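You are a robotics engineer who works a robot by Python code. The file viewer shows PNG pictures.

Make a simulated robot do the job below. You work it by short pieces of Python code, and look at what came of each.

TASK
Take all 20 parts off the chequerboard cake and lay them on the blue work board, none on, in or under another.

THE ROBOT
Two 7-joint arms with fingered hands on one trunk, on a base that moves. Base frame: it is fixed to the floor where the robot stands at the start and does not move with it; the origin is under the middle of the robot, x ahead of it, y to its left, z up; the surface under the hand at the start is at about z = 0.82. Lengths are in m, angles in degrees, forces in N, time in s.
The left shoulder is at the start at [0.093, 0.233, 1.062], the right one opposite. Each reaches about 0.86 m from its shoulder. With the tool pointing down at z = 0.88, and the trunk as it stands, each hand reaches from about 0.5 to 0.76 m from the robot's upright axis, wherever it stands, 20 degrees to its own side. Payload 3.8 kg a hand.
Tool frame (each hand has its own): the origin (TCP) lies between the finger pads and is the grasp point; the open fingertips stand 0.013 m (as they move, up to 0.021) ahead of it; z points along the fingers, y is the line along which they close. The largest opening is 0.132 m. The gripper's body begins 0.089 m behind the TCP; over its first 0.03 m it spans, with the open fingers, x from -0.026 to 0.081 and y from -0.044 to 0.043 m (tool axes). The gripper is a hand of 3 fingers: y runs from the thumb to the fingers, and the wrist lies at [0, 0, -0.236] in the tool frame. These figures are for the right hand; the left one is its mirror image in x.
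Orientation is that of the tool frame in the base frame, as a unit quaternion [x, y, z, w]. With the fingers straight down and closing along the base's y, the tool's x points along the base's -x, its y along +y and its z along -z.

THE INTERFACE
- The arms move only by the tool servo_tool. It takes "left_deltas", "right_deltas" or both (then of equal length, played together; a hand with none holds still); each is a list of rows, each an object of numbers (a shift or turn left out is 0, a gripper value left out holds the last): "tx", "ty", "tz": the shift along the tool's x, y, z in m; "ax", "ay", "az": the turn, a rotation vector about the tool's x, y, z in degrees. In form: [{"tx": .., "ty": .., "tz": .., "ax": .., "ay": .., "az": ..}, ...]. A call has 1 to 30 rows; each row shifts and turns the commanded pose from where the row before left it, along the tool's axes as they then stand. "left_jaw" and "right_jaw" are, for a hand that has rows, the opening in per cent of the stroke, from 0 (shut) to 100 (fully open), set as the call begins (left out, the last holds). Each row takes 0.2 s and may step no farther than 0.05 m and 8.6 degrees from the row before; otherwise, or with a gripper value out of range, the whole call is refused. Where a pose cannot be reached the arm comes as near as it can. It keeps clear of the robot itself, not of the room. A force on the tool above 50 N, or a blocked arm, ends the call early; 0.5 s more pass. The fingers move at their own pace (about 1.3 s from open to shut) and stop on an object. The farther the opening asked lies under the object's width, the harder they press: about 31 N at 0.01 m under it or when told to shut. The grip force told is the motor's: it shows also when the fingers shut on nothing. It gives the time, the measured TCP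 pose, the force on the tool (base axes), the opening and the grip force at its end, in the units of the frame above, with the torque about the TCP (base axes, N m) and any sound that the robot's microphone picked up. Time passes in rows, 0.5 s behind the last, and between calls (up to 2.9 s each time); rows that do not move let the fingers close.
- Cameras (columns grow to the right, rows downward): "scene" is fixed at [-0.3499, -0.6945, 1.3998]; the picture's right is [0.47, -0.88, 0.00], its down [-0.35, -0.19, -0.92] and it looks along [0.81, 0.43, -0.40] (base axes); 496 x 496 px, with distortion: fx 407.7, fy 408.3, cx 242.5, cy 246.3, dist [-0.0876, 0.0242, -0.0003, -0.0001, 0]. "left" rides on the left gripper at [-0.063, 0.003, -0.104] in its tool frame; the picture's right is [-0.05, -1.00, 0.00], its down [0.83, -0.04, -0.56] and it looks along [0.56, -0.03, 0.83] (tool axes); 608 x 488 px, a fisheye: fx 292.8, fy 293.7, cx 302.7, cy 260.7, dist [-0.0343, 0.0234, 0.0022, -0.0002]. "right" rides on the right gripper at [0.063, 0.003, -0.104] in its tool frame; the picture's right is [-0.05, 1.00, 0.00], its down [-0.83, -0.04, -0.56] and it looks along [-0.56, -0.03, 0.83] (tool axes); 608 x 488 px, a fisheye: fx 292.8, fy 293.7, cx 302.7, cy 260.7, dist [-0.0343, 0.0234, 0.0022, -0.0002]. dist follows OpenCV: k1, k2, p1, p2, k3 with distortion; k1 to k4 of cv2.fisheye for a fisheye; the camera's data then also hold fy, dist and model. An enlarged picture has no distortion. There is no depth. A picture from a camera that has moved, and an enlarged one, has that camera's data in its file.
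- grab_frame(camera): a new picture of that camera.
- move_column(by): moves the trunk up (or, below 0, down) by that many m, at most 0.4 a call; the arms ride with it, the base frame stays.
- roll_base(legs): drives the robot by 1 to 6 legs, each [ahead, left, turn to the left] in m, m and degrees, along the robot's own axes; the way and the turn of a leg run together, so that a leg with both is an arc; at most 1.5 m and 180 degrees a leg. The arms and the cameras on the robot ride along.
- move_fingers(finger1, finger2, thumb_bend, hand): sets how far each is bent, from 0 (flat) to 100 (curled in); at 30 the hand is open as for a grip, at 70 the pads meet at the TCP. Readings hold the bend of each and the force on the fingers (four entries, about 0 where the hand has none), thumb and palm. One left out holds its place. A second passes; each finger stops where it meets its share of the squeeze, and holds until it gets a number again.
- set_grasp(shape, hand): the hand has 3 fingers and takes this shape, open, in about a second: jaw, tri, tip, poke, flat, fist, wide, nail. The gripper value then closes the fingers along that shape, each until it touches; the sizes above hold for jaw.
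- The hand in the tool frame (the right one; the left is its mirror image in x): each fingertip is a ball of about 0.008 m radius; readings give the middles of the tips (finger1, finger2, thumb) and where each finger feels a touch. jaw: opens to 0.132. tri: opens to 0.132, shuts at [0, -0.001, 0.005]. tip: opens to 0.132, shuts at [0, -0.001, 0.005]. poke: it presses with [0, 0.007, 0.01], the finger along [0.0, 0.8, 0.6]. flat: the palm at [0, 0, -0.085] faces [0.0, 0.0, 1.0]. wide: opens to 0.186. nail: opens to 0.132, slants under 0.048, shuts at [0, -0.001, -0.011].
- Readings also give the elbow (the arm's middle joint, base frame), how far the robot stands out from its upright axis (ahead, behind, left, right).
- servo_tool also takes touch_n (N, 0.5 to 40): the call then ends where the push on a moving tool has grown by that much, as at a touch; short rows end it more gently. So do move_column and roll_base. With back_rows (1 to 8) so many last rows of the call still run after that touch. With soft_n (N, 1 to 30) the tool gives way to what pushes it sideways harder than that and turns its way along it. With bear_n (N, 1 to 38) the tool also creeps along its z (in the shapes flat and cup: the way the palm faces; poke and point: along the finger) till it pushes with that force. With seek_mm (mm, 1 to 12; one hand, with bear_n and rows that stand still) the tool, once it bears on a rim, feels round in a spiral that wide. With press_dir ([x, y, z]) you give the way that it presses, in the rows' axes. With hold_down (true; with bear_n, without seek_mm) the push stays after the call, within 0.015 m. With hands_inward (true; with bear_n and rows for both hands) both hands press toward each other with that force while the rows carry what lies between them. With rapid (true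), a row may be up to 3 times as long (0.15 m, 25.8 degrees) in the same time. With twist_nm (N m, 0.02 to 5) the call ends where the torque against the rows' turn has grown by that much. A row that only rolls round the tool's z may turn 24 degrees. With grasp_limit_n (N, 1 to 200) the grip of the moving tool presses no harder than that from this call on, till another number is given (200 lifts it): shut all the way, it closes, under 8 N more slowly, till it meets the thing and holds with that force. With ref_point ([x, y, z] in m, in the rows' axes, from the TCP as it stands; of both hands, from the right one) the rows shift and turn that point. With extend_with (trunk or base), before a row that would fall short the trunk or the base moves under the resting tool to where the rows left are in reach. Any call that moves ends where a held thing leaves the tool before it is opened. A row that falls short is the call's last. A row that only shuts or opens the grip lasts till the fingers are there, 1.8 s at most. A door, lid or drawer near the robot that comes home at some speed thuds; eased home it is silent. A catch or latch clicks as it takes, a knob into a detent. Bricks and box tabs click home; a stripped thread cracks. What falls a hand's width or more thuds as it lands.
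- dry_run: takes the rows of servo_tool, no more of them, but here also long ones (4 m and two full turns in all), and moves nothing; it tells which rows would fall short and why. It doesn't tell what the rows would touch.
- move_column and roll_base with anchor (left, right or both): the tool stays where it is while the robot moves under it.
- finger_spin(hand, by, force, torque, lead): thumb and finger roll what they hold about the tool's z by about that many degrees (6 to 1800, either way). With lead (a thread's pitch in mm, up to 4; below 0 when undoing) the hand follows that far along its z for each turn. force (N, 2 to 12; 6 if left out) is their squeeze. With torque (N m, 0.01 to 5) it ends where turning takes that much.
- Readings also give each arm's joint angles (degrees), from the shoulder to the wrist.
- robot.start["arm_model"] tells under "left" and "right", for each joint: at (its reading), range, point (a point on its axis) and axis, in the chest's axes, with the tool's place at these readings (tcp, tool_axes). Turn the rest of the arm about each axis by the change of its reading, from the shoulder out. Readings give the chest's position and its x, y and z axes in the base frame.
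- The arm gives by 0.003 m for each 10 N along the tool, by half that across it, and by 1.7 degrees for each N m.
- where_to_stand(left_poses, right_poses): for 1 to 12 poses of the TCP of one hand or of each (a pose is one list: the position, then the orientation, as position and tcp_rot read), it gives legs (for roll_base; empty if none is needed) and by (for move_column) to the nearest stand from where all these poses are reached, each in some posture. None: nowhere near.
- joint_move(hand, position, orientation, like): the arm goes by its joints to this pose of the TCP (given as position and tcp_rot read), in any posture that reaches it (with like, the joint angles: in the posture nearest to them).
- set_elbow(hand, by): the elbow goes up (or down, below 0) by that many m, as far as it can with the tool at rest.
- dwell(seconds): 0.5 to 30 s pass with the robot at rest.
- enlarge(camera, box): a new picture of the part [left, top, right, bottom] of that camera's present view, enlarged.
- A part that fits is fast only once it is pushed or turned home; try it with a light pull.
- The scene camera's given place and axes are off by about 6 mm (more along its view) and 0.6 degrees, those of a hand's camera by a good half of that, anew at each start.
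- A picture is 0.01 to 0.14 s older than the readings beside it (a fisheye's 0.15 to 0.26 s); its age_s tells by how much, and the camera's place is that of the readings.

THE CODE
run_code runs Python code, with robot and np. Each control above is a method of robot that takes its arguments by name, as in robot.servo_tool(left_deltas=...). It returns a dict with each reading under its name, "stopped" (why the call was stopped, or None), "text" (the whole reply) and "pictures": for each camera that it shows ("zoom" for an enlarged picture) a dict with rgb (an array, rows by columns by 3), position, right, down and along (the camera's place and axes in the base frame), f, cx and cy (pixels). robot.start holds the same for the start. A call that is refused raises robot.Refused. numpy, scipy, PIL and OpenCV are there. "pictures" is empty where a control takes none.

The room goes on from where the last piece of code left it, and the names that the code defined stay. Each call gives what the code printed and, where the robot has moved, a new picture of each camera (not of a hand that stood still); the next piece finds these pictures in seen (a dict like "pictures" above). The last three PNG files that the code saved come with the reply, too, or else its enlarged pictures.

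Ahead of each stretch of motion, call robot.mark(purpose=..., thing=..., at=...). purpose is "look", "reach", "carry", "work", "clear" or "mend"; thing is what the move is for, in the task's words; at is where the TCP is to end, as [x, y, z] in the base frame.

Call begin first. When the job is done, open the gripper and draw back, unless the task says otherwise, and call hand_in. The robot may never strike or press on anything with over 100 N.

Request:
begin()

```text
The code runs in /workdir/runs/start0.
time: 0.0
left_position: [0.4334, -0.0721, 1.04]
left_tcp_rot: [0.0, 1.0, 0.0, 0.0]
left_force: [-0.2, 0.2, 0.3]
left_torque: [0.04, 0.02, 0.01]
left_finger_gap: 0.1321
left_gripper_force: 0.0
left_shape: jaw
left_bend: [30.0, 30.0, 30.0]
left_finger forces: [0.0, 0.1, 0.1, 0.0, 0.1, 0.0]
left_fingertips: [[-0.0119, 0.0734, 0.0045], [0.0118, 0.0741, 0.005], [-0.0003, -0.0753, 0.0044]]
left_joint angles: [136.4, 30.2, -61.3, 82.7, -72.6, 108.5, -2.0]
left_elbow: [0.3969, 0.2032, 1.1732]
right_position: [0.3, -0.4376, 1.1588]
right_tcp_rot: [0.0, 1.0, 0.0, 0.0]
right_force: [-0.4, 0.5, 0.6]
right_torque: [0.04, -0.03, -0.01]
right_finger_gap: 0.1319
right_gripper_force: 0.1
right_shape: jaw
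right_bend: [30.0, 30.0, 30.0]
right_finger forces: [0.1, 0.0, 0.1, 0.1, 0.0, 0.1]
right_fingertips: [[0.0113, 0.0744, 0.0044], [-0.0121, 0.0734, 0.0051], [0.0002, -0.0752, 0.0041]]
right_joint angles: [152.1, 18.9, 67.7, 101.1, 47.6, 115.2, -16.5]
right_elbow: [0.3542, -0.1816, 1.2483]
trunk travel left (down, up): [-0.35, 0.132]
robot x, y, heading: [-0.0019, 0.0017, -0.2]
stands out: [0.521, 0.28, 0.297, 0.524]
chest position: [0.0474, -0.0001, 1.0485]
chest axes: [[0.874, 0.0, -0.4859], [0.0, 1.0, 0.0], [0.4859, 0.0, 0.874]]
at 0 s; pictures: scene, right, left
```

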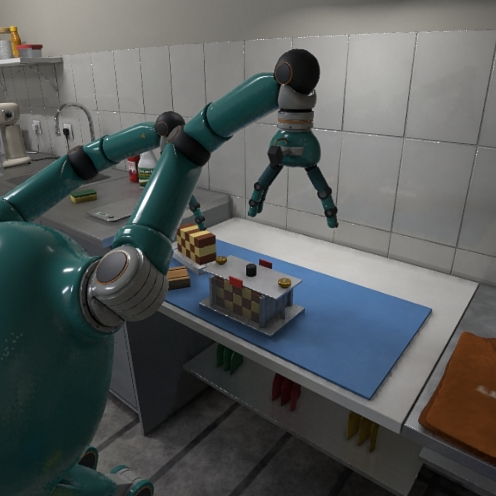

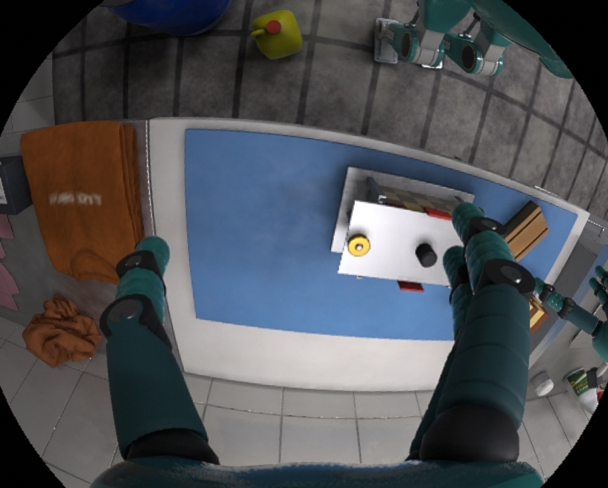

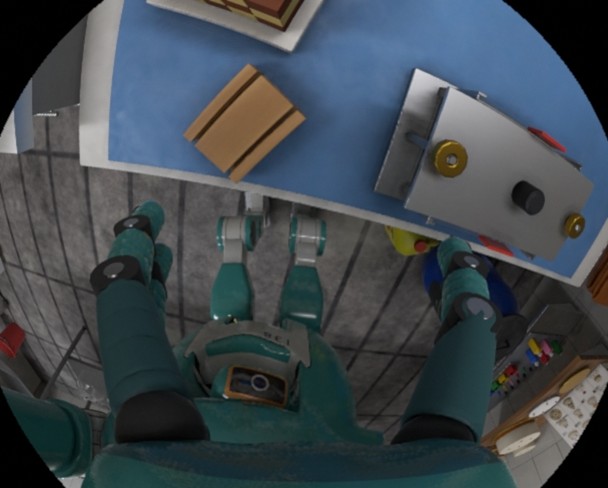

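```python
from PIL import Image
print(robot.start.keys())
for k,v in robot.start['pictures'].items():
    print(k, {a:(b if a!='rgb' else b.shape) for a,b in v.items()})
r=robot.enlarge(camera='scene', box=[150,200,330,380])
Image.fromarray(r['pictures']['zoom']['rgb']).save('z1.png')
print({a:(b if a!='rgb' else b.shape) for a,b in r['pictures']['zoom'].items()})
r=robot.enlarge(camera='scene', box=[195,245,310,345])
Image.fromarray(r['pictures']['zoom']['rgb']).save('z2.png')
r=robot.enlarge(camera='scene', box=[155,210,240,295])
Image.fromarray(r['pictures']['zoom']['rgb']).save('z3.png')
```

```text
dict_keys(['stopped', 'text', 'time', 'left_position', 'left_tcp_rot', 'left_force', 'left_torque', 'left_finger_gap', 'left_gripper_force', 'left_shape', 'left_bend', 'left_finger forces', 'left_fingertips', 'left_joint angles', 'left_elbow', 'right_position', 'right_tcp_rot', 'right_force', 'right_torque', 'right_finger_gap', 'right_gripper_force', 'right_shape', 'right_bend', 'right_finger forces', 'right_fingertips', 'right_joint angles', 'right_elbow', 'trunk travel left (down, up)', 'robot x, y, heading', 'stands out', 'chest position', 'chest axes', 'pictures', 'arm_model'])
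scene {'position': array([-0.3499, -0.6945,  1.3998]), 'right': array([ 0.4688, -0.8833,  0.    ]), 'down': array([-0.3547, -0.1882, -0.9158]), 'along': array([ 0.809 ,  0.4293, -0.4015]), 'f': 407.7, 'cx': 242.5, 'cy': 246.3, 'fy': 408.3, 'dist': array([-0.0876,  0.0242, -0.0003, -0.0001,  0.    ]), 'model': 'radial', 'age_s': 0.102, 'rgb': (496, 496, 3)}
right {'position': array([ 0.236 , -0.4334,  1.2627]), 'right': array([ 5.210e-02,  9.987e-01, -5.000e-04]), 'down': array([ 0.8292, -0.0431,  0.5573]), 'along': array([ 0.5566, -0.0294, -0.8303]), 'f': 292.8, 'cx': 302.7, 'cy': 260.7, 'fy': 293.7, 'dist': array([-0.0343,  0.0234,  0.0022, -0.0002]), 'model': 'fisheye', 'age_s': 0.174, 'rgb': (488, 608, 3)}
left {'position': array([ 0.4973, -0.07  ,  1.144 ]), 'right': array([ 5.360e-02, -9.985e-01, -6.000e-04]), 'down': array([-0.8316, -0.045 ,  0.5535]), 'along': array([-0.5528, -0.0292, -0.8329]), 'f': 292.8, 'cx': 302.7, 'cy': 260.7, 'fy': 293.7, 'dist': array([-0.0343,  0.0234,  0.0022, -0.0002]), 'model': 'fisheye', 'age_s': 0.224, 'rgb': (488, 608, 3)}
{'position': array([-0.3499, -0.6945,  1.3998]), 'right': array([ 0.4688, -0.8833,  0.    ]), 'down': array([-0.3547, -0.1882, -0.9158]), 'along': array([ 0.809 ,  0.4293, -0.4015]), 'f': 1108.3, 'cx': 254.7, 'cy': 127.1, 'age_s': 0.102, 'rgb': (496, 496, 3)}
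at 0 s; pictures: z1.png, z2.png, z3.png
```

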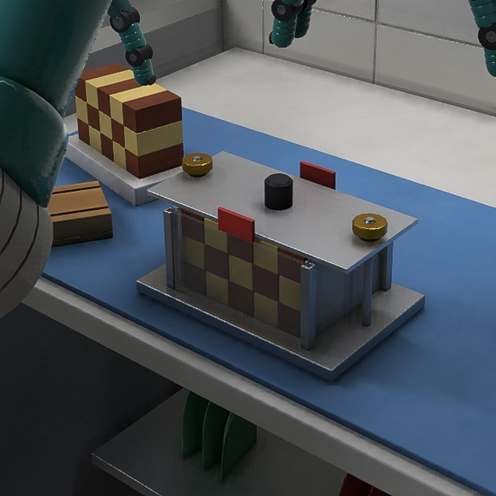

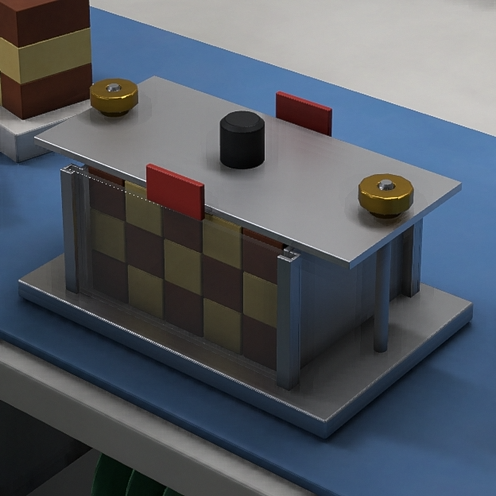

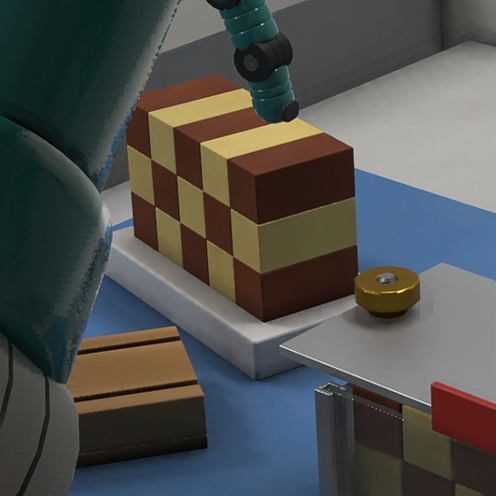

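```python
r=robot.enlarge(camera='right', box=[320,150,490,310])
Image.fromarray(r['pictures']['zoom']['rgb']).save('z1.png'); ZR0=r['pictures']['zoom']
print({a:(b if a!='rgb' else b.shape) for a,b in r['pictures']['zoom'].items()})
r=robot.enlarge(camera='left', box=[365,55,605,275])
Image.fromarray(r['pictures']['zoom']['rgb']).save('z2.png'); ZL0=r['pictures']['zoom']
print({a:(b if a!='rgb' else b.shape) for a,b in r['pictures']['zoom'].items()})
r=robot.enlarge(camera='left', box=[120,0,340,200])
Image.fromarray(r['pictures']['zoom']['rgb']).save('z3.png'); ZL1=r['pictures']['zoom']
print({a:(b if a!='rgb' else b.shape) for a,b in r['pictures']['zoom'].items()})
print(robot.start['arm_model'])
```

```text
{'position': array([ 0.236 , -0.4334,  1.2627]), 'right': array([ 5.210e-02,  9.987e-01, -5.000e-04]), 'down': array([ 0.8292, -0.0431,  0.5573]), 'along': array([ 0.5566, -0.0294, -0.8303]), 'f': 816.4, 'cx': -48.7, 'cy': 415.6, 'age_s': 0.174, 'rgb': (608, 608, 3)}
{'position': array([ 0.4973, -0.07  ,  1.144 ]), 'right': array([ 5.360e-02, -9.985e-01, -6.000e-04]), 'down': array([-0.8316, -0.045 ,  0.5535]), 'along': array([-0.5528, -0.0292, -0.8329]), 'f': 273.3, 'cx': 21.8, 'cy': 585.8, 'age_s': 0.224, 'rgb': (608, 608, 3)}
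{'position': array([ 0.4973, -0.07  ,  1.144 ]), 'right': array([ 5.360e-02, -9.985e-01, -6.000e-04]), 'down': array([-0.8316, -0.045 ,  0.5535]), 'along': array([-0.5528, -0.0292, -0.8329]), 'f': 448.3, 'cx': 510.1, 'cy': 702.6, 'age_s': 0.224, 'rgb': (608, 608, 3)}
{'left': {'at': [136.41, 30.18, -61.29, 82.7, -72.61, 108.47, -1.98], 'range': [[-66.0, 170.0], [-23.0, 147.0], [-147.0, 147.0], [2.0, 144.0], [-164.0, 164.0], [-115.0, 115.0], [-172.0, 172.0]], 'point': [[0.02, 0.1739, 0.0], [0.0341, 0.2325, 0.0336], [0.0991, 0.2331, 0.1052], [0.2444, 0.2062, 0.2783], [0.253, 0.1197, 0.3272], [0.2278, -0.0722, 0.3864], [0.2545, -0.0721, 0.3383]], 'axis': [[0.0, -0.9553, -0.2955], [-0.7243, -0.2038, 0.6587], [-0.6719, -0.0061, -0.7406], [0.7097, -0.2915, -0.6414], [0.1248, 0.948, -0.2928], [0.8738, 0.0347, 0.485], [-0.4853, -0.0003, 0.8743]], 'slides': [False, False, False, False, False, False, False], 'tcp': [0.3425, -0.0721, 0.1798], 'tool_axes': [[-0.8743, -0.0001, -0.4853], [-0.0003, 1.0, 0.0002], [0.4853, 0.0003, -0.8743]]}, 'right': {'at': [152.07, 18.93, 67.71, 101.13, 47.55, 115.16, -16.55], 'range': [[-66.0, 170.0], [-23.0, 147.0], [-147.0, 147.0], [2.0, 144.0], [-164.0, 164.0], [-115.0, 115.0], [-172.0, 172.0]], 'point': [[0.02, -0.1739, 0.0], [0.0296, -0.2316, 0.0367], [0.0748, -0.2091, 0.1192], [0.1702, -0.1816, 0.324], [0.1406, -0.2623, 0.3747], [0.0532, -0.4378, 0.4246], [0.0799, -0.4378, 0.3765]], 'axis': [[0.0, -0.9553, 0.2955], [0.8835, -0.1384, -0.4474], [0.4681, 0.2319, 0.8527], [0.8121, -0.4933, -0.3117], [-0.4322, -0.8674, 0.2468], [0.8374, -0.2845, 0.4667], [0.4866, -0.0008, -0.8736]], 'slides': [False, False, False, False, False, False, False], 'tcp': [0.1682, -0.438, 0.2181], 'tool_axes': [[-0.8736, -0.0003, -0.4866], [0.0001, 1.0, -0.0009], [0.4866,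 -0.0008, -0.8736]]}}
at 0 s; pictures: z1.png, z2.png, z3.png
```

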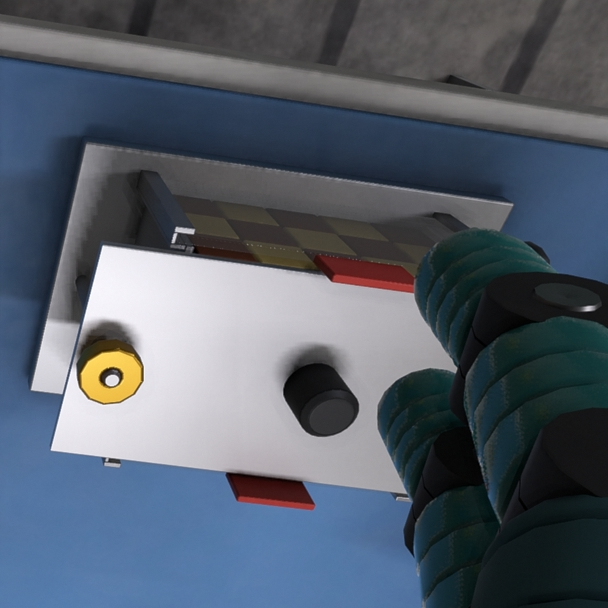

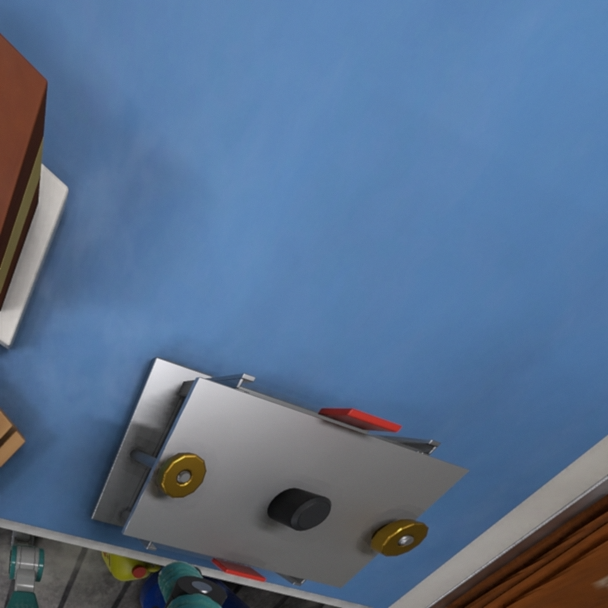

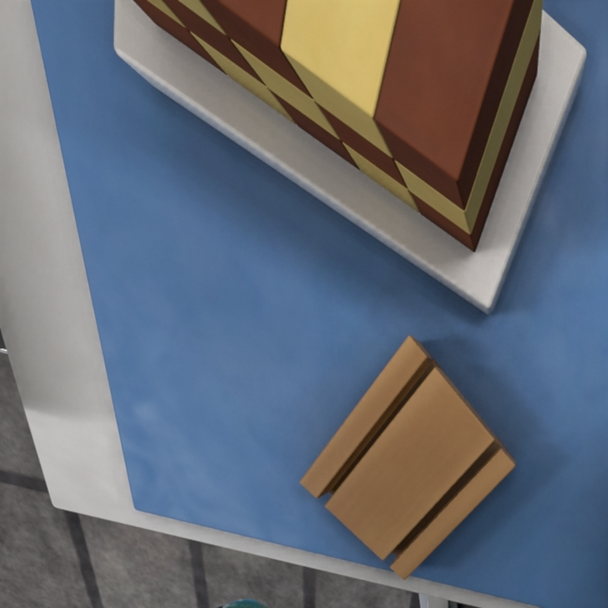

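```python
import cv2
from scipy.spatial.transform import Rotation as R
from scipy.optimize import least_squares
np.set_printoptions(precision=4, suppress=True, linewidth=160)
def camR(c): return np.array([c['right'],c['down'],c['along']],float)
def proj(c,P):
    P=np.atleast_2d(np.array(P,float)); X=(P-c['position'])@camR(c).T
    m=c.get('model'); fy=c.get('fy',c['f'])
    if m=='fisheye':
        rr=np.hypot(X[:,0],X[:,1]); th=np.arctan2(rr,X[:,2]); k=c['dist']
        td=th*(1+k[0]*th**2+k[1]*th**4+k[2]*th**6+k[3]*th**8); s=td/np.maximum(rr,1e-12)
        x,y=X[:,0]*s,X[:,1]*s
    else:
        x,y=X[:,0]/X[:,2],X[:,1]/X[:,2]
        if m=='radial':
            k1,k2,p1,p2,k3=c['dist']; r2=x*x+y*y; g=1+k1*r2+k2*r2**2+k3*r2**3
            x,y=x*g+2*p1*x*y+p2*(r2+2*x*x), y*g+p1*(r2+2*y*y)+2*p2*x*y
    return np.c_[c['f']*x+c['cx'],fy*y+c['cy']]
def ray(c,uv):
    m=c.get('model'); fy=c.get('fy',c['f'])
    x=(uv[0]-c['cx'])/c['f']; y=(uv[1]-c['cy'])/fy
    if m=='fisheye':
        td=np.hypot(x,y); th=td; k=c['dist']
        for _ in range(20): th=td/(1+k[0]*th**2+k[1]*th**4+k[2]*th**6+k[3]*th**8)
        d=np.array([x/max(td,1e-12)*np.sin(th),y/max(td,1e-12)*np.sin(th),np.cos(th)])
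    elif m=='radial':
        p=cv2.undistortPoints(np.array([[[x,y]]],float),np.eye(3),np.array(c['dist']))[0,0]; d=np.array([p[0],p[1],1])
    else: d=np.array([x,y,1])
    d=d@camR(c); return d/np.linalg.norm(d)
def onz(c,uv,z):
    d=ray(c,uv); return c['position']+d*(z-c['position'][2])/d[2]
def tri(*obs):
    A=np.zeros((3,3));b=np.zeros(3)
    for c,uv in obs:
        d=ray(c,uv);M=np.eye(3)-np.outer(d,d);A+=M;b+=M@c['position']
    P=np.linalg.solve(A,b)
    e=[np.linalg.norm(np.cross(P-c['position'],ray(c,uv))) for c,uv in obs]
    return P,np.array(e)
def ortho(c,z,x0,x1,y0,y1,res=0.001,grid=0.05):
    xs=np.arange(x1,x0,-res); ys=np.arange(y1,y0,-res)
    X,Y=np.meshgrid(xs,ys,indexing='ij'); uv=proj(c,np.c_[X.ravel(),Y.ravel(),np.full(X.size,z)]).astype(np.float32)
    im=cv2.remap(np.ascontiguousarray(c['rgb']),uv[:,0].reshape(X.shape),uv[:,1].reshape(X.shape),cv2.INTER_CUBIC)
    if grid:
        ov=im.copy()
        for x in np.arange(np.ceil(x0/grid)*grid,x1,grid):
            i=int(round((x1-x)/res)); cv2.line(ov,(0,i),(im.shape[1],i),(255,255,255),1); cv2.putText(im,'%.2f'%x,(2,i-2),0,0.38,(255,255,0),1); cv2.putText(ov,'%.2f'%x,(2,i-2),0,0.38,(255,255,0),1)
        for y in np.arange(np.ceil(y0/grid)*grid,y1,grid):
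            j=int(round((y1-y)/res)); cv2.line(ov,(j,0),(j,im.shape[0]),(255,255,255),1); cv2.putText(im,'%.2f'%y,(j+2,12),0,0.38,(255,255,0),1); cv2.putText(ov,'%.2f'%y,(j+2,12),0,0.38,(255,255,0),1)
        im=cv2.addWeighted(im,0.75,ov,0.25,0)
    return im
def save(n,im): Image.fromarray(im).save(n)
def zoom(cam,box,n=None):
    z=robot.enlarge(camera=cam,box=[int(b) for b in box])['pictures']['zoom']
    if n: save(n,z['rgb'])
    return z
S0=robot.start['pictures']
ZS0=zoom('scene',[195,245,310,345])
pts={'nutR':[(ZS0,(387,184)),(ZR0,(111,380)),(ZL0,(405,540))],
'nutL':[(ZS0,(114,87)),(ZL0,(184,477))],
'knob':[(ZS0,(242,120)),(ZR0,(330,412)),(ZL0,(314,512))],
'lidNR':[(ZS0,(351,262)),(ZR0,(103,243)),(ZL0,(343,586))],
'lidFR':[(ZS0,(461,181)),(ZR0,(51,450)),(ZL0,(469,471))],
'lidFL':[(ZS0,(156,76)),(ZL0,(198,378))],
'lidNL':[(ZS0,(34,137)),(ZL0,(122,536))],
'baseNR':[(ZS0,(324,421)),(ZR0,(86,142))],
'baseFR':[(ZS0,(473,303)),(ZR0,(31,389))],
'baseNL':[(ZS0,(19,281)),(ZR0,(514,203)),(ZL0,(92,518))],
}
for k,o in pts.items(): print(k,*tri(*o))
save('o1.png',ortho(S0['right'],0.826,0.2,0.85,-0.7,0.25))
save('o2.png',ortho(S0['left'],0.826,0.2,0.85,-0.7,0.25))
save('o3.png',ortho(S0['scene'],0.826,0.2,0.85,-0.7,0.25))
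```

```text
nutR [ 0.4298 -0.3795  0.9468] [0.0116 0.0081 0.0067]
nutL [ 0.4658 -0.1912  0.945 ] [0.0078 0.0078]
knob [ 0.4481 -0.2825  0.9559] [0.0113 0.0082 0.0047]
lidNR [ 0.3738 -0.3837  0.9293] [0.0113 0.0084 0.0043]
lidFR [ 0.4792 -0.4048  0.9311] [0.0115 0.0087 0.0064]
lidFL [ 0.5225 -0.1879  0.9272] [0.0085 0.0085]
lidNL [ 0.4143 -0.1655  0.9299] [0.0081 0.0081]
baseNR [ 0.3596 -0.3796  0.8374] [0.0095 0.0095]
baseFR [ 0.5134 -0.4072  0.8311] [0.0104 0.0104]
baseNL [ 0.3971 -0.1576  0.8449] [0.0126 0.0094 0.0038]
at 0 s; pictures: o1.png, o2.png, o3.png
```

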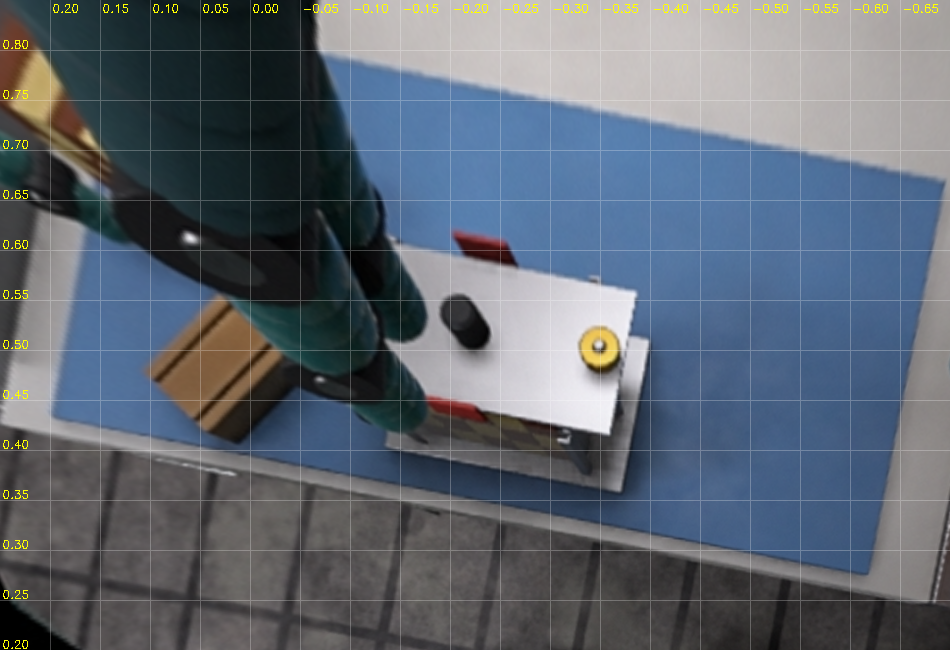

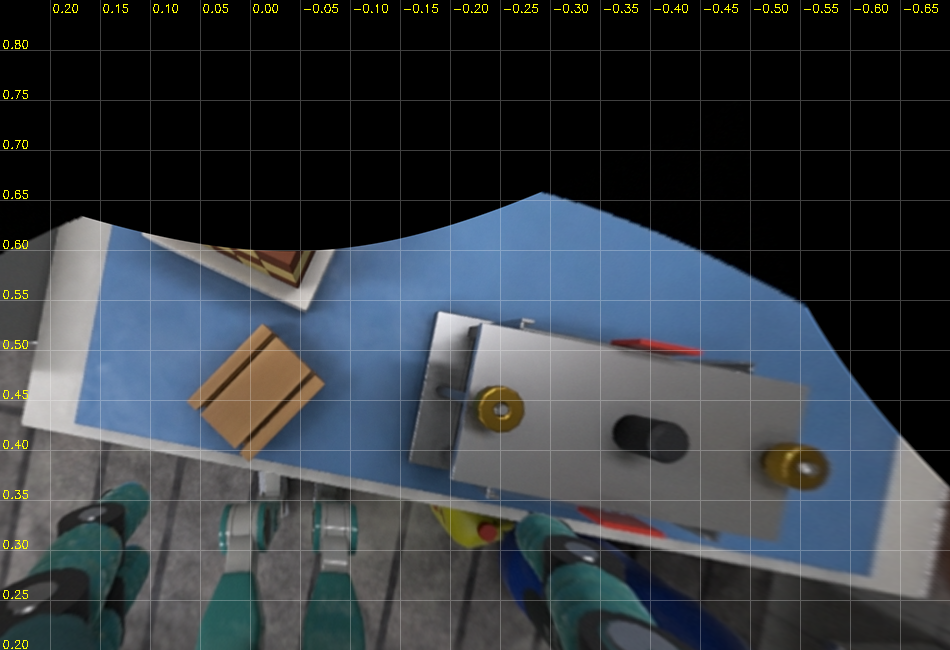

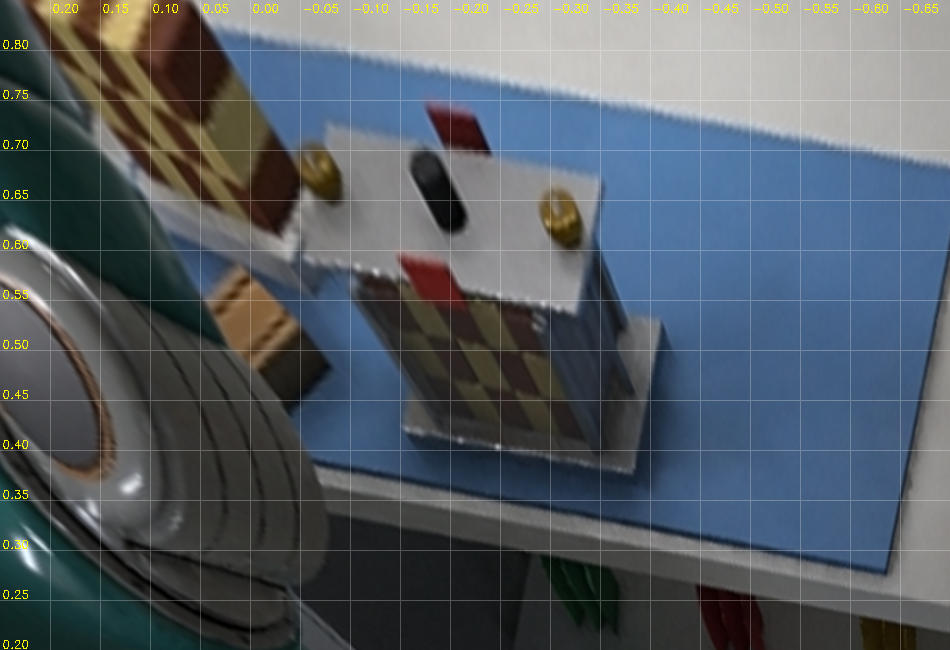

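```python
def up(z,n,k=2):
    im=cv2.resize(z['rgb'],None,fx=k,fy=k,interpolation=cv2.INTER_CUBIC); save(n,im)
ZS1=zoom('scene',[195,255,260,320]); up(ZS1,'z1.png')
ZS2=zoom('scene',[248,270,313,335]); up(ZS2,'z2.png')
ZR1=zoom('right',[325,160,420,290]); up(ZR1,'z3.png')
for z in (ZS1,ZS2,ZR1): print(z['f'],z['cx'],z['cy'])
```

```text
3097.4 362.3 -65.9
3089.1 -41.7 -179.5
1245.1 -21.9 475.4
at 0 s; pictures: z1.png, z2.png, z3.png
```

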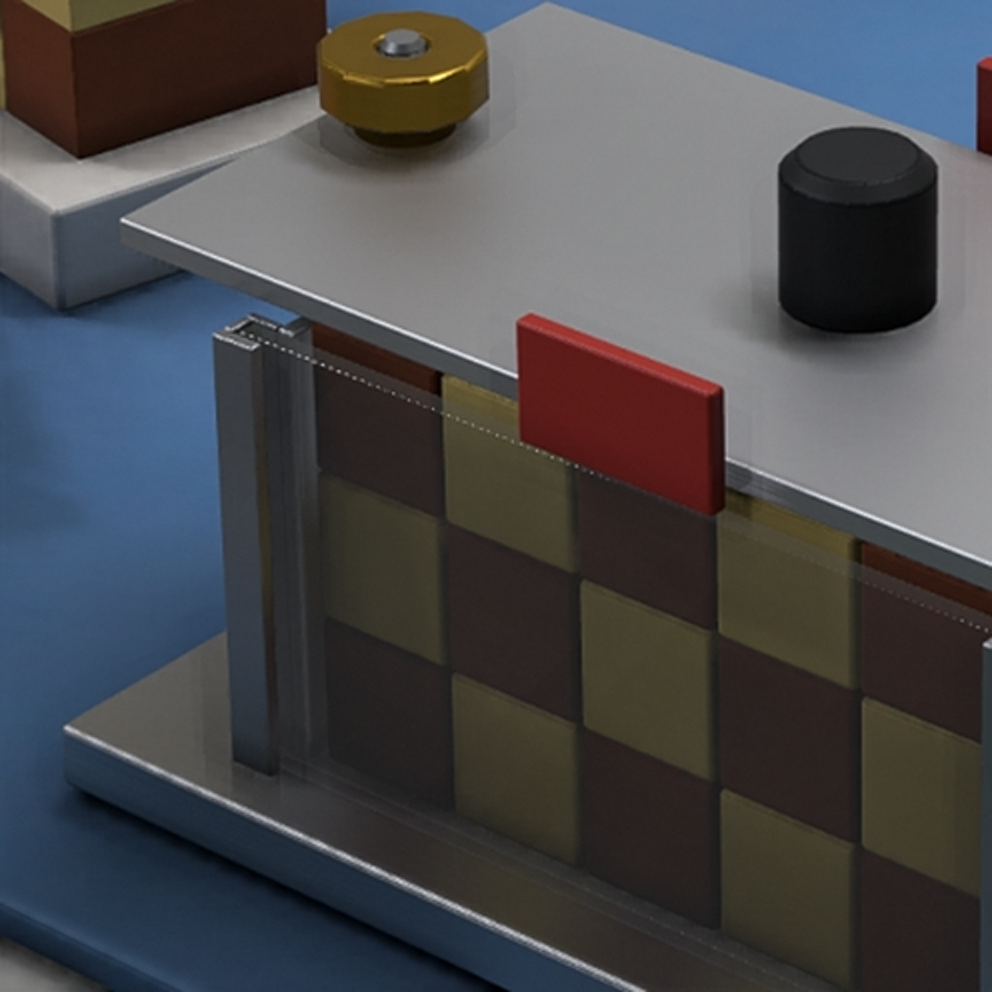

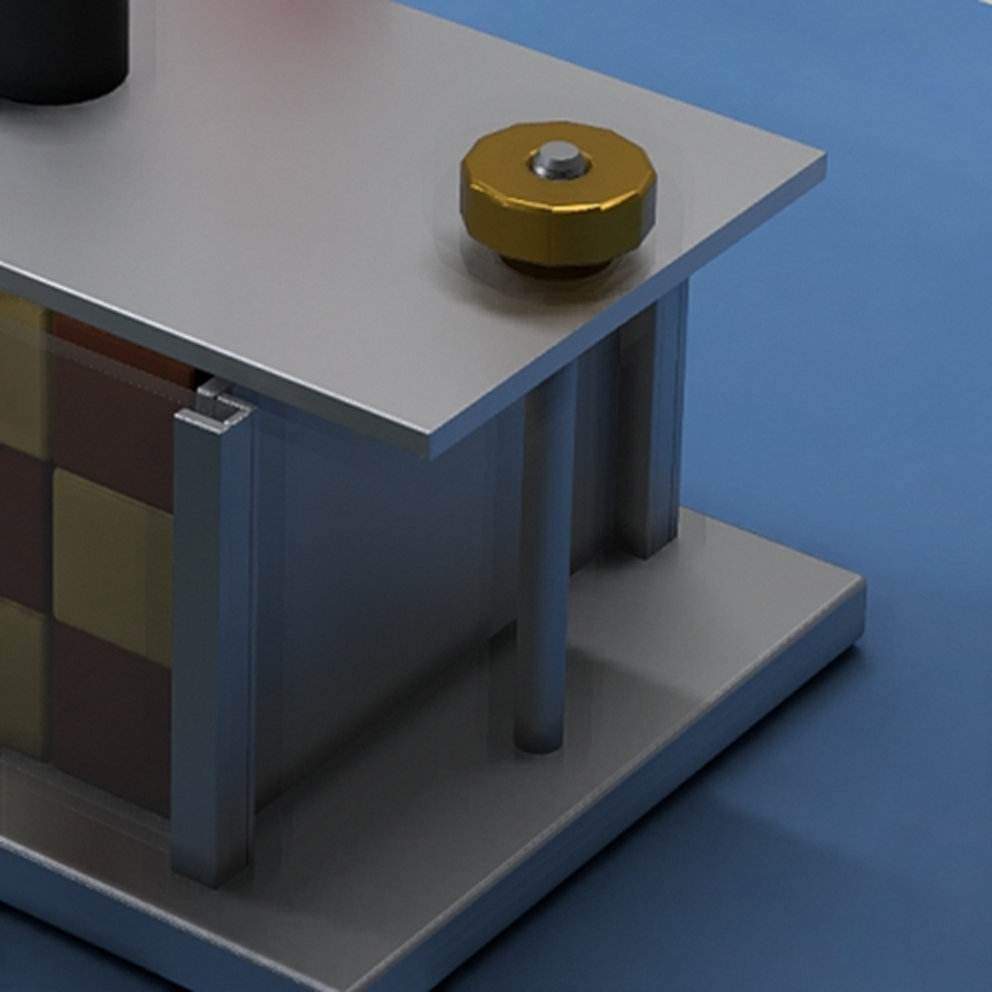

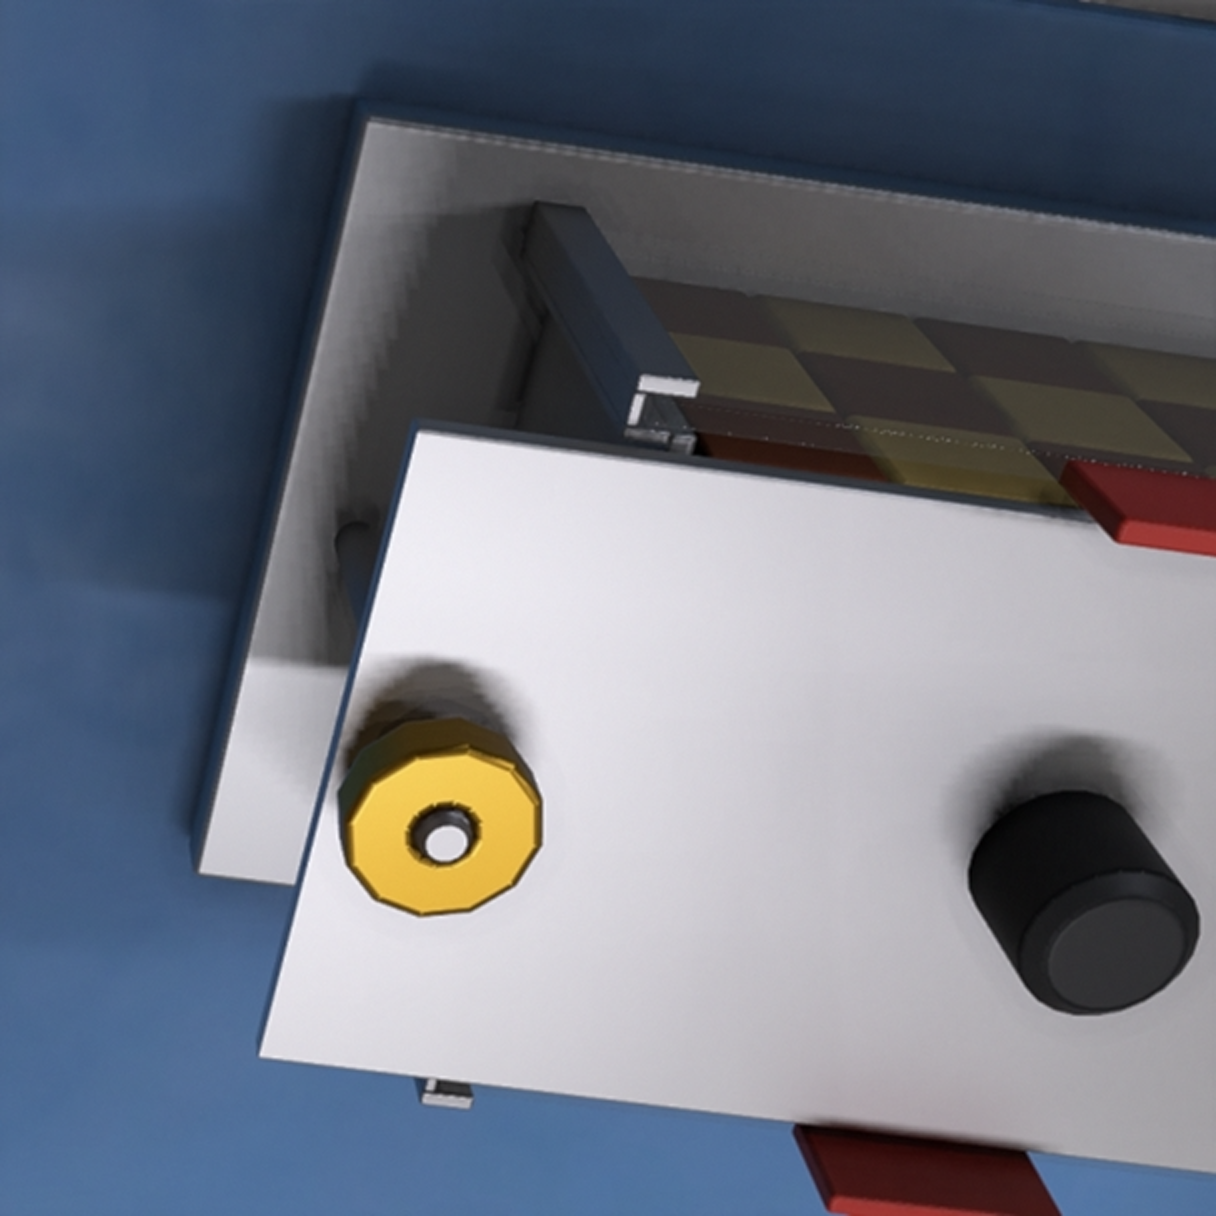

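```python
P0=dict(cx=0.445,cy=-0.275,psi=np.radians(10.8),zb=0.826,Ba=0.113,Bb=0.076,zB=0.838,La=0.112,Lb=0.055,zL=0.932,Sa=0.096,zS=0.948,zK=0.957,Ta=0.023,Tb=0.062,zT=0.95,zT0=0.925,Pa=0.085,Pb=0.065,zP=0.925,w=0.03,Fb=0.05,lo_a=0,lo_b=0,ta=0,tfa=0,
        bl=0.44,br=-0.37,bn=-0.1,bf=0.3,dpsi=0)
def W(p,a,b,z,dpsi=0):
    s,c=np.sin(p['psi']+dpsi),np.cos(p['psi']+dpsi); return np.array([p['cx']+a*s+b*c,p['cy']+a*c-b*s,z])
def feat(p,n):
    t=n.split('_'); k=t[0]
    sg=lambda s:(1 if 'L' in s else -1, 1 if 'F' in s else -1)
    if k=='lid': a,b=sg(t[1]); return W(p,a*p['La']+p['lo_a'],b*p['Lb']+p['lo_b'],p['zL'])
    if k=='base': a,b=sg(t[1]); return W(p,a*p['Ba'],b*p['Bb'],p['zB'])
    if k=='base0': a,b=sg(t[1]); return W(p,a*p['Ba'],b*p['Bb'],p['zb'])
    if k=='post': a,b=sg(t[1]); return W(p,a*p['Pa'],b*p['Pb'],p['zP'])
    if k=='post0': a,b=sg(t[1]); return W(p,a*p['Pa'],b*p['Pb'],p['zB'])
    if k=='stud': return W(p,sg(t[1])[0]*p['Sa'],0,p['zS'])
    if k=='stud0': return W(p,sg(t[1])[0]*p['Sa'],0,p['zB'])
    if k=='knob': return W(p,p['lo_a'],p['lo_b'],p['zK'])
    if k=='tab': a,b=sg(t[1]); return W(p,a*p['Ta']+(p['ta'] if b<0 else p['tfa']),b*p['Tb'],p['zT'])
    if k=='tab0': a,b=sg(t[1]); return W(p,a*p['Ta']+(p['ta'] if b<0 else p['tfa']),b*p['Tb'],p['zT0'])
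    if k=='j': return W(p,(2.5-int(t[1]))*p['w'],-p['Fb'],p['zB']+int(t[2])*p['w'])
    if k=='board': a,b=sg(t[1]); return W(p,p['bl'] if a>0 else p['br'],p['bf'] if b>0 else p['bn'],p['zb'],p['dpsi'])
OBS=[]
def add(cn,c,d,k=1,sig=1.5):
    for n,uv in d.items(): OBS.append((cn,c,n,(np.array(uv,float)+0.5)/k-0.5,sig))
add('scene',ZS1,{'lid_NL':(122,219),'lid_FL':(547,2),'stud_L':(403,39),'knob':(858,152),'tab_NL':(517,320),'tab_NR':(713,392),'tab0_NL':(521,441),'tab0_NR':(714,516),'base_NL':(64,730),'base0_NL':(66,783),'post_NL':(214,335),'post0_NL':(232,760),
 'j_1_2':(445,520),'j_1_1':(451,669),'j_2_2':(580,577),'j_2_1':(583,724),'j_3_2':(718,632),'j_3_1':(720,785),'j_4_2':(860,692),'j_4_1':(860,845)},2)
add('scene',ZS2,{'lid_NR':(429,436),'lid_FR':(826,154),'stud_R':(559,152),'base_FR':(864,578),'base0_FR':(862,640),'post_NR':(220,430),'post0_NR':(217,888),'stud0_R':(539,745)},2)
add('scene',ZS0,{'base_NR':(324,421),'base0_NR':(324,438),'tab_FL':(280,91),'tab_FR':(332,108)})
add('right',ZR1,{'base_NR':(368,120),'base_FR':(199,873),'lid_NR':(418,433),'lid_FR':(260,1056),'stud_R':(446,843),'knob':(1117,953),'post_NR':(640,376),'post0_NR':(535,203),'post_FR':(423,1104),'tab_NR':(1122,521),'stud0_R':(357,542),'j_4_1':(800,353),'j_4_2':(845,418),'j_3_1':(962,374),'j_3_2':(1020,441)},2)
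add('right',ZR0,{'tab_FR':(238,502),'tab_FL':(315,509),'base_NL':(514,203)})
add('left',ZL0,{'stud_R':(405,540),'stud_L':(184,477),'knob':(314,512),'lid_NR':(343,586),'lid_FR':(469,471),'lid_FL':(198,378),'lid_NL':(122,536),'base_NL':(92,518),'base_FL':(157,358),'tab_FL':(352,408),'tab_FR':(402,427)},sig=1.0)
add('left',ZL1,{'board_NL':(134,510)})
add('right',S0['right'],{'board_NR':(185,129),'board_FR':(196,318),'board_NL':(577,213)},sig=1)
add('scene',S0['scene'],{'board_NR':(369.5,397),'board_FR':(432,307.5)},sig=1)
CN=['scene','right','left']
def corr(c,e):
    Rm=camR(c); d=dict(c); d['position']=c['position']+e[:3]@Rm
    Rn=R.from_rotvec(e[3:]).as_matrix().T@Rm; d['right'],d['down'],d['along']=Rn; return d
def fit(P0,E0=None,extra=None,verbose=True):
    keys=list(P0); n=len(keys)
    sg={'scene':np.r_[0.004,0.004,0.008,[np.radians(0.45)]*3],'right':np.r_[0.002,0.002,0.004,[np.radians(0.25)]*3],'left':np.r_[0.002,0.002,0.004,[np.radians(0.25)]*3]}
    def f(x):
        p=dict(zip(keys,x[:n])); E={cn:x[n+6*i:n+6*i+6] for i,cn in enumerate(CN)}; r=[]
        for cn,c,nm,uv,s in OBS: r+=list((proj(corr(c,E[cn]),feat(p,nm))[0]-uv)/s)
        for cn in CN: r+=list(E[cn]/sg[cn])
        r+=[(p[k]-P0[k])/0.05 for k in keys]
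        if extra: r+=list(extra(p,E))
        return np.array(r)
    s=least_squares(f,np.r_[[P0[k] for k in keys],np.zeros(18)],x_scale=0.001,loss='soft_l1',f_scale=2)
    cov=np.linalg.inv(s.jac.T@s.jac); sd=np.sqrt(np.diag(cov))
    p=dict(zip(keys,s.x[:n])); E={cn:s.x[n+6*i:n+6*i+6] for i,cn in enumerate(CN)}
    if verbose:
        print(' '.join('%s=%.4f(%.1f)'%(k,p[k],sd[i]*1000) for i,k in enumerate(keys)))
        for cn in CN: print(cn,E[cn][:3]*1000,np.degrees(E[cn][3:]))
        r=f(s.x); print('rms',np.sqrt(np.mean(r[:2*len(OBS)]**2)))
        for i,o in enumerate(OBS):
            if np.hypot(*r[2*i:2*i+2])>2: print(o[0],o[2],r[2*i:2*i+2]*o[4])
    return p,E
PM,E=fit(P0)
```

```text
cx=0.4455(1.9) cy=-0.2798(1.6) psi=0.1891(2.9) zb=0.8327(2.9) Ba=0.1132(0.8) Bb=0.0736(0.5) zB=0.8443(2.8) La=0.1131(0.7) Lb=0.0540(0.4) zL=0.9324(2.5) Sa=0.0983(0.7) zS=0.9496(2.4) zK=0.9585(2.4) Ta=0.0196(0.2) Tb=0.0607(0.5) zT=0.9475(2.4) zT0=0.9259(2.5) Pa=0.0826(0.6) Pb=0.0641(0.5) zP=0.9254(2.5) w=0.0280(0.2) Fb=0.0536(0.4) lo_a=-0.0002(0.3) lo_b=-0.0003(0.3) ta=-0.0002(0.4) tfa=-0.0000(0.5) bl=0.4435(3.5) br=-0.3659(2.6) bn=-0.1040(1.3) bf=0.2891(3.6) dpsi=0.0031(2.5)
scene [-1.5687 -0.9722  9.2929] [ 0.0231 -0.7425  0.2588]
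right [-1.6591 -1.2116  1.8704] [ 0.2171 -0.4234 -0.0894]
left [-0.896   0.1063 -5.307 ] [-0.1055  0.0105 -0.0323]
rms 0.7320916411826195
left stud_R [2.0871 0.412 ]
left knob [-0.327  3.286]
left lid_NR [-1.6161  1.4801]
left lid_NL [ 0.7244 -2.1815]
right board_NL [0.9462 2.1926]
at 0 s; pictures: none, as the robot has not moved
```

```python
AM=robot.start['arm_model']
def fk(side,q,chest=None,full=False):
    m=AM[side]; pts=np.array(m['point']); ax=np.array(m['axis']); d=np.radians(np.array(q)-m['at'])
    Rr=np.eye(3); t=np.zeros(3); J=[]
    for i in range(7):
        J.append(Rr@pts[i]+t)
        Ri=R.from_rotvec(ax[i]/np.linalg.norm(ax[i])*d[i]).as_matrix(); t=t+Rr@(pts[i]-Ri@pts[i]); Rr=Rr@Ri
    p=Rr@np.array(m['tcp'])+t; T=Rr@np.array(m['tool_axes']).T
    cp,cR=chest; 
    if full: return cp+cR@p,cR@T,[cp+cR@j for j in J]
    return cp+cR@p,cR@T
def chest_of(s): return np.array(s['chest position']),np.array(s['chest axes']).T
CH0=chest_of(robot.start)
for s in('left','right'):
    p,T,J=fk(s,AM[s]['at'],CH0,True); print(p,np.array(J))
def ik(side,p,T,chest,q0=None,margin=0):
    rg=np.array(AM[side]['range']); q0=np.clip(AM[side]['at'] if q0 is None else q0,rg[:,0]+margin+0.1,rg[:,1]-margin-0.1)
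    def f(q):
        pp,TT=fk(side,q,chest); return np.r_[(pp-p)*1000,R.from_matrix(TT@T.T).as_rotvec()*200,(q-q0)*0.003]
    s=least_squares(f,q0,bounds=(rg[:,0]+margin,rg[:,1]-margin)); return s.x,np.linalg.norm(s.fun[:6])
def ab(P,p=None):
    p=p or PM; s,c=np.sin(p['psi']),np.cos(p['psi']); d=np.array(P)[:2]-[p['cx'],p['cy']]; return np.array([d[0]*s+d[1]*c,d[0]*c-d[1]*s])
cR_=corr(S0['right'],E['right']); cL_=corr(S0['left'],E['left']); cS_=corr(S0['scene'],E['scene'])
save('o1.png',ortho(cR_,0.0,-0.5,0.5,-1.1,0.3,res=0.002,grid=0.1))
save('o2.png',ortho(cL_,0.0,-0.5,0.5,-0.9,0.6,res=0.002,grid=0.1))
zl=corr(ZL1,E['left'])
print('plate',[ab(onz(zl,uv,PM['zb']+0.015)) for uv in [(490,308),(585,50),(116,48)]])
print('rack',[ab(onz(zl,uv,PM['zb']+0.025)) for uv in [(411,337),(516,464),(404,578),(300,484)]])
print('shoulder',ab([0.093,-0.233]),ab([0.093,0.233]),ab([0,0]))
z=zoom('scene',[0,300,200,496],'z3.png')
```

```text
[ 0.4341 -0.0722  1.0392] [[ 0.0649  0.1738  1.0388]
 [ 0.0935  0.2324  1.0613]
 [ 0.1851  0.233   1.0923]
 [ 0.3962  0.2061  1.173 ]
 [ 0.4275  0.1196  1.2115]
 [ 0.4342 -0.0723  1.2755]
 [ 0.4342 -0.0722  1.2205]]
[ 0.3004 -0.4381  1.1574] [[ 0.0649 -0.174   1.0388]
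 [ 0.0911 -0.2317  1.0662]
 [ 0.1707 -0.2092  1.1163]
 [ 0.3536 -0.1817  1.249 ]
 [ 0.3524 -0.2624  1.3077]
 [ 0.3002 -0.4379  1.3938]
 [ 0.3002 -0.4379  1.3387]]
plate [array([0.2372, 0.0506]), array([0.2168, 0.138 ]), array([0.403 , 0.0924])]
rack [array([0.2729, 0.029 ]), array([ 0.2073, -0.0134]), array([ 0.2623, -0.0956]), array([ 0.3281, -0.0541])]
shoulder [-0.0203 -0.355 ] [ 0.4374 -0.4426] [ 0.1911 -0.4901]
at 0 s; pictures: o1.png, o2.png, z3.png
```

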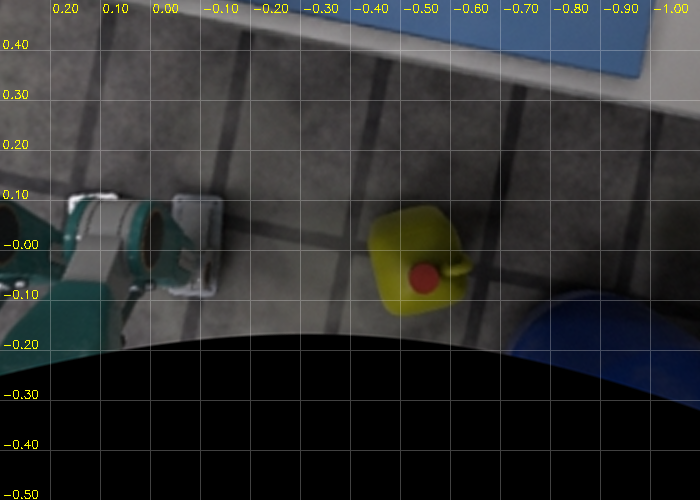

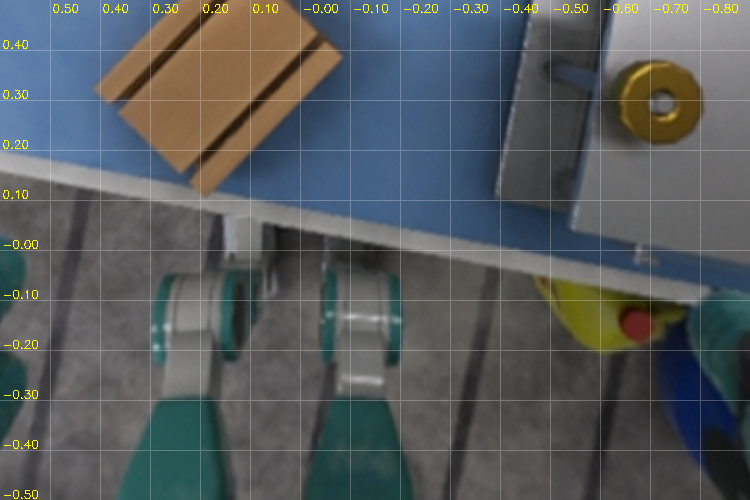

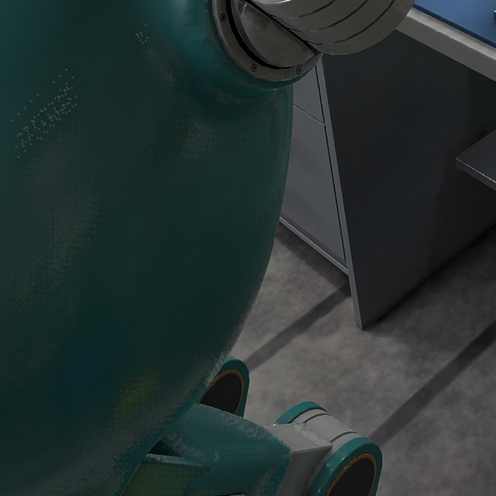

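```python
def AX(p=None):
    p=p or PM; s,c=np.sin(p['psi']),np.cos(p['psi']); return np.array([s,c,0]),np.array([c,-s,0]),np.array([0,0,1.])
A,B,U=AX()
def TT(y,z):
    z=np.array(z,float);z/=np.linalg.norm(z);y=np.array(y,float);y=y-z*(y@z);y/=np.linalg.norm(y);return np.c_[np.cross(y,z),y,z]
def Wp(a,b,z): return W(PM,a,b,z)
def moved(ch,dx,dy,dh):
    Rz=R.from_euler('z',dh,degrees=True).as_matrix(); return Rz@ch[0]+[dx,dy,0],Rz@ch[1]
def bestik(side,p,T,ch):
    best=None
    for q0 in ([150,20,65,100,48,100,-16],[120,40,40,60,60,90,60],[120,40,40,60,60,90,-90],[60,30,0,70,0,30,0]):
        q0=np.array(q0,float)
        if side=='left': q0=q0*[1,1,-1,1,-1,1,-1]
        q,e=ik(side,p,T,ch,q0)
        if best is None or e<best[1]: best=(q,e)
        if e<0.5: break
    return best
for mv in [(0,0,0),(0.0,-0.15,0)]:
    ch=moved(CH0,*mv); print(mv)
    for z in (0.86,1.0):
        print(' z',z)
        for b in (0.23,0.15,0.08,0,-0.06):
            print('  b',b,['%3.0f'%bestik('right',Wp(a,b,z),TT(B,-U),ch)[1] for a in (0.16,0.06,-0.06,-0.15,-0.25,-0.34)])
poses=[Wp(0.056,0,0.87),Wp(-0.056,0,0.87),Wp(0,-0.06,1.04),Wp(-0.34,0.225,0.86),Wp(-0.06,0.225,0.86),Wp(-0.14,0.085,0.86),Wp(-0.243,-0.044,0.86)]
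qq=list(R.from_matrix(TT(B,-U)).as_quat())
print(robot.where_to_stand(right_poses=[list(p)+qq for p in poses])['text'])
```

```text
(0, 0, 0)
 z 0.86
  b 0.23 ['  0', '  0', '  0', '  0', '  3', ' 28']
  b 0.15 ['  0', '  0', '  0', '  0', '  0', '  0']
  b 0.08 ['  0', '  0', '  0', '  0', '  0', '  0']
  b 0 ['  0', '  0', '  0', '  0', '  0', '  0']
  b -0.06 ['  0', '  0', '  0', '  0', '  0', '  0']
 z 1.0
  b 0.23 ['  9', '  0', '  0', '  1', ' 19', ' 43']
  b 0.15 ['  0', '  0', '  0', '  0', '  0', '  0']
  b 0.08 ['  0', '  0', '  0', '  0', '  0', '  0']
  b 0 ['  0', '  0', '  0', '  0', '  0', '  0']
  b -0.06 ['  0', '  0', '  0', '  0', '  0', '  0']
(0.0, -0.15, 0)
 z 0.86
  b 0.23 [' 15', '  0', '  0', '  0', '  0', '  0']
  b 0.15 ['  0', '  0', '  0', '  0', '  0', '  0']
  b 0.08 ['  0', '  0', '  0', '  0', '  0', '  0']
  b 0 ['  0', '  0', '  0', '  0', '  0', '  0']
  b -0.06 ['101', '  0', '  0', '  0', '  0', '  0']
 z 1.0
  b 0.23 [' 30', '  2', '  0', '  0', '  0', '  0']
  b 0.15 ['  0', '  0', '  0', '  0', '  0', '  0']
  b 0.08 ['  0', '  0', '  0', '  0', '  0', '  0']
  b 0 ['  0', '  0', '  0', '  0', '  0', '  0']
  b -0.06 ['  0', '  0', '  0', '  0', '  0', '  0']
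legs: [[0.15, -0.075, 0.0]]
by: -0.1
at 0 s; pictures: scene
```

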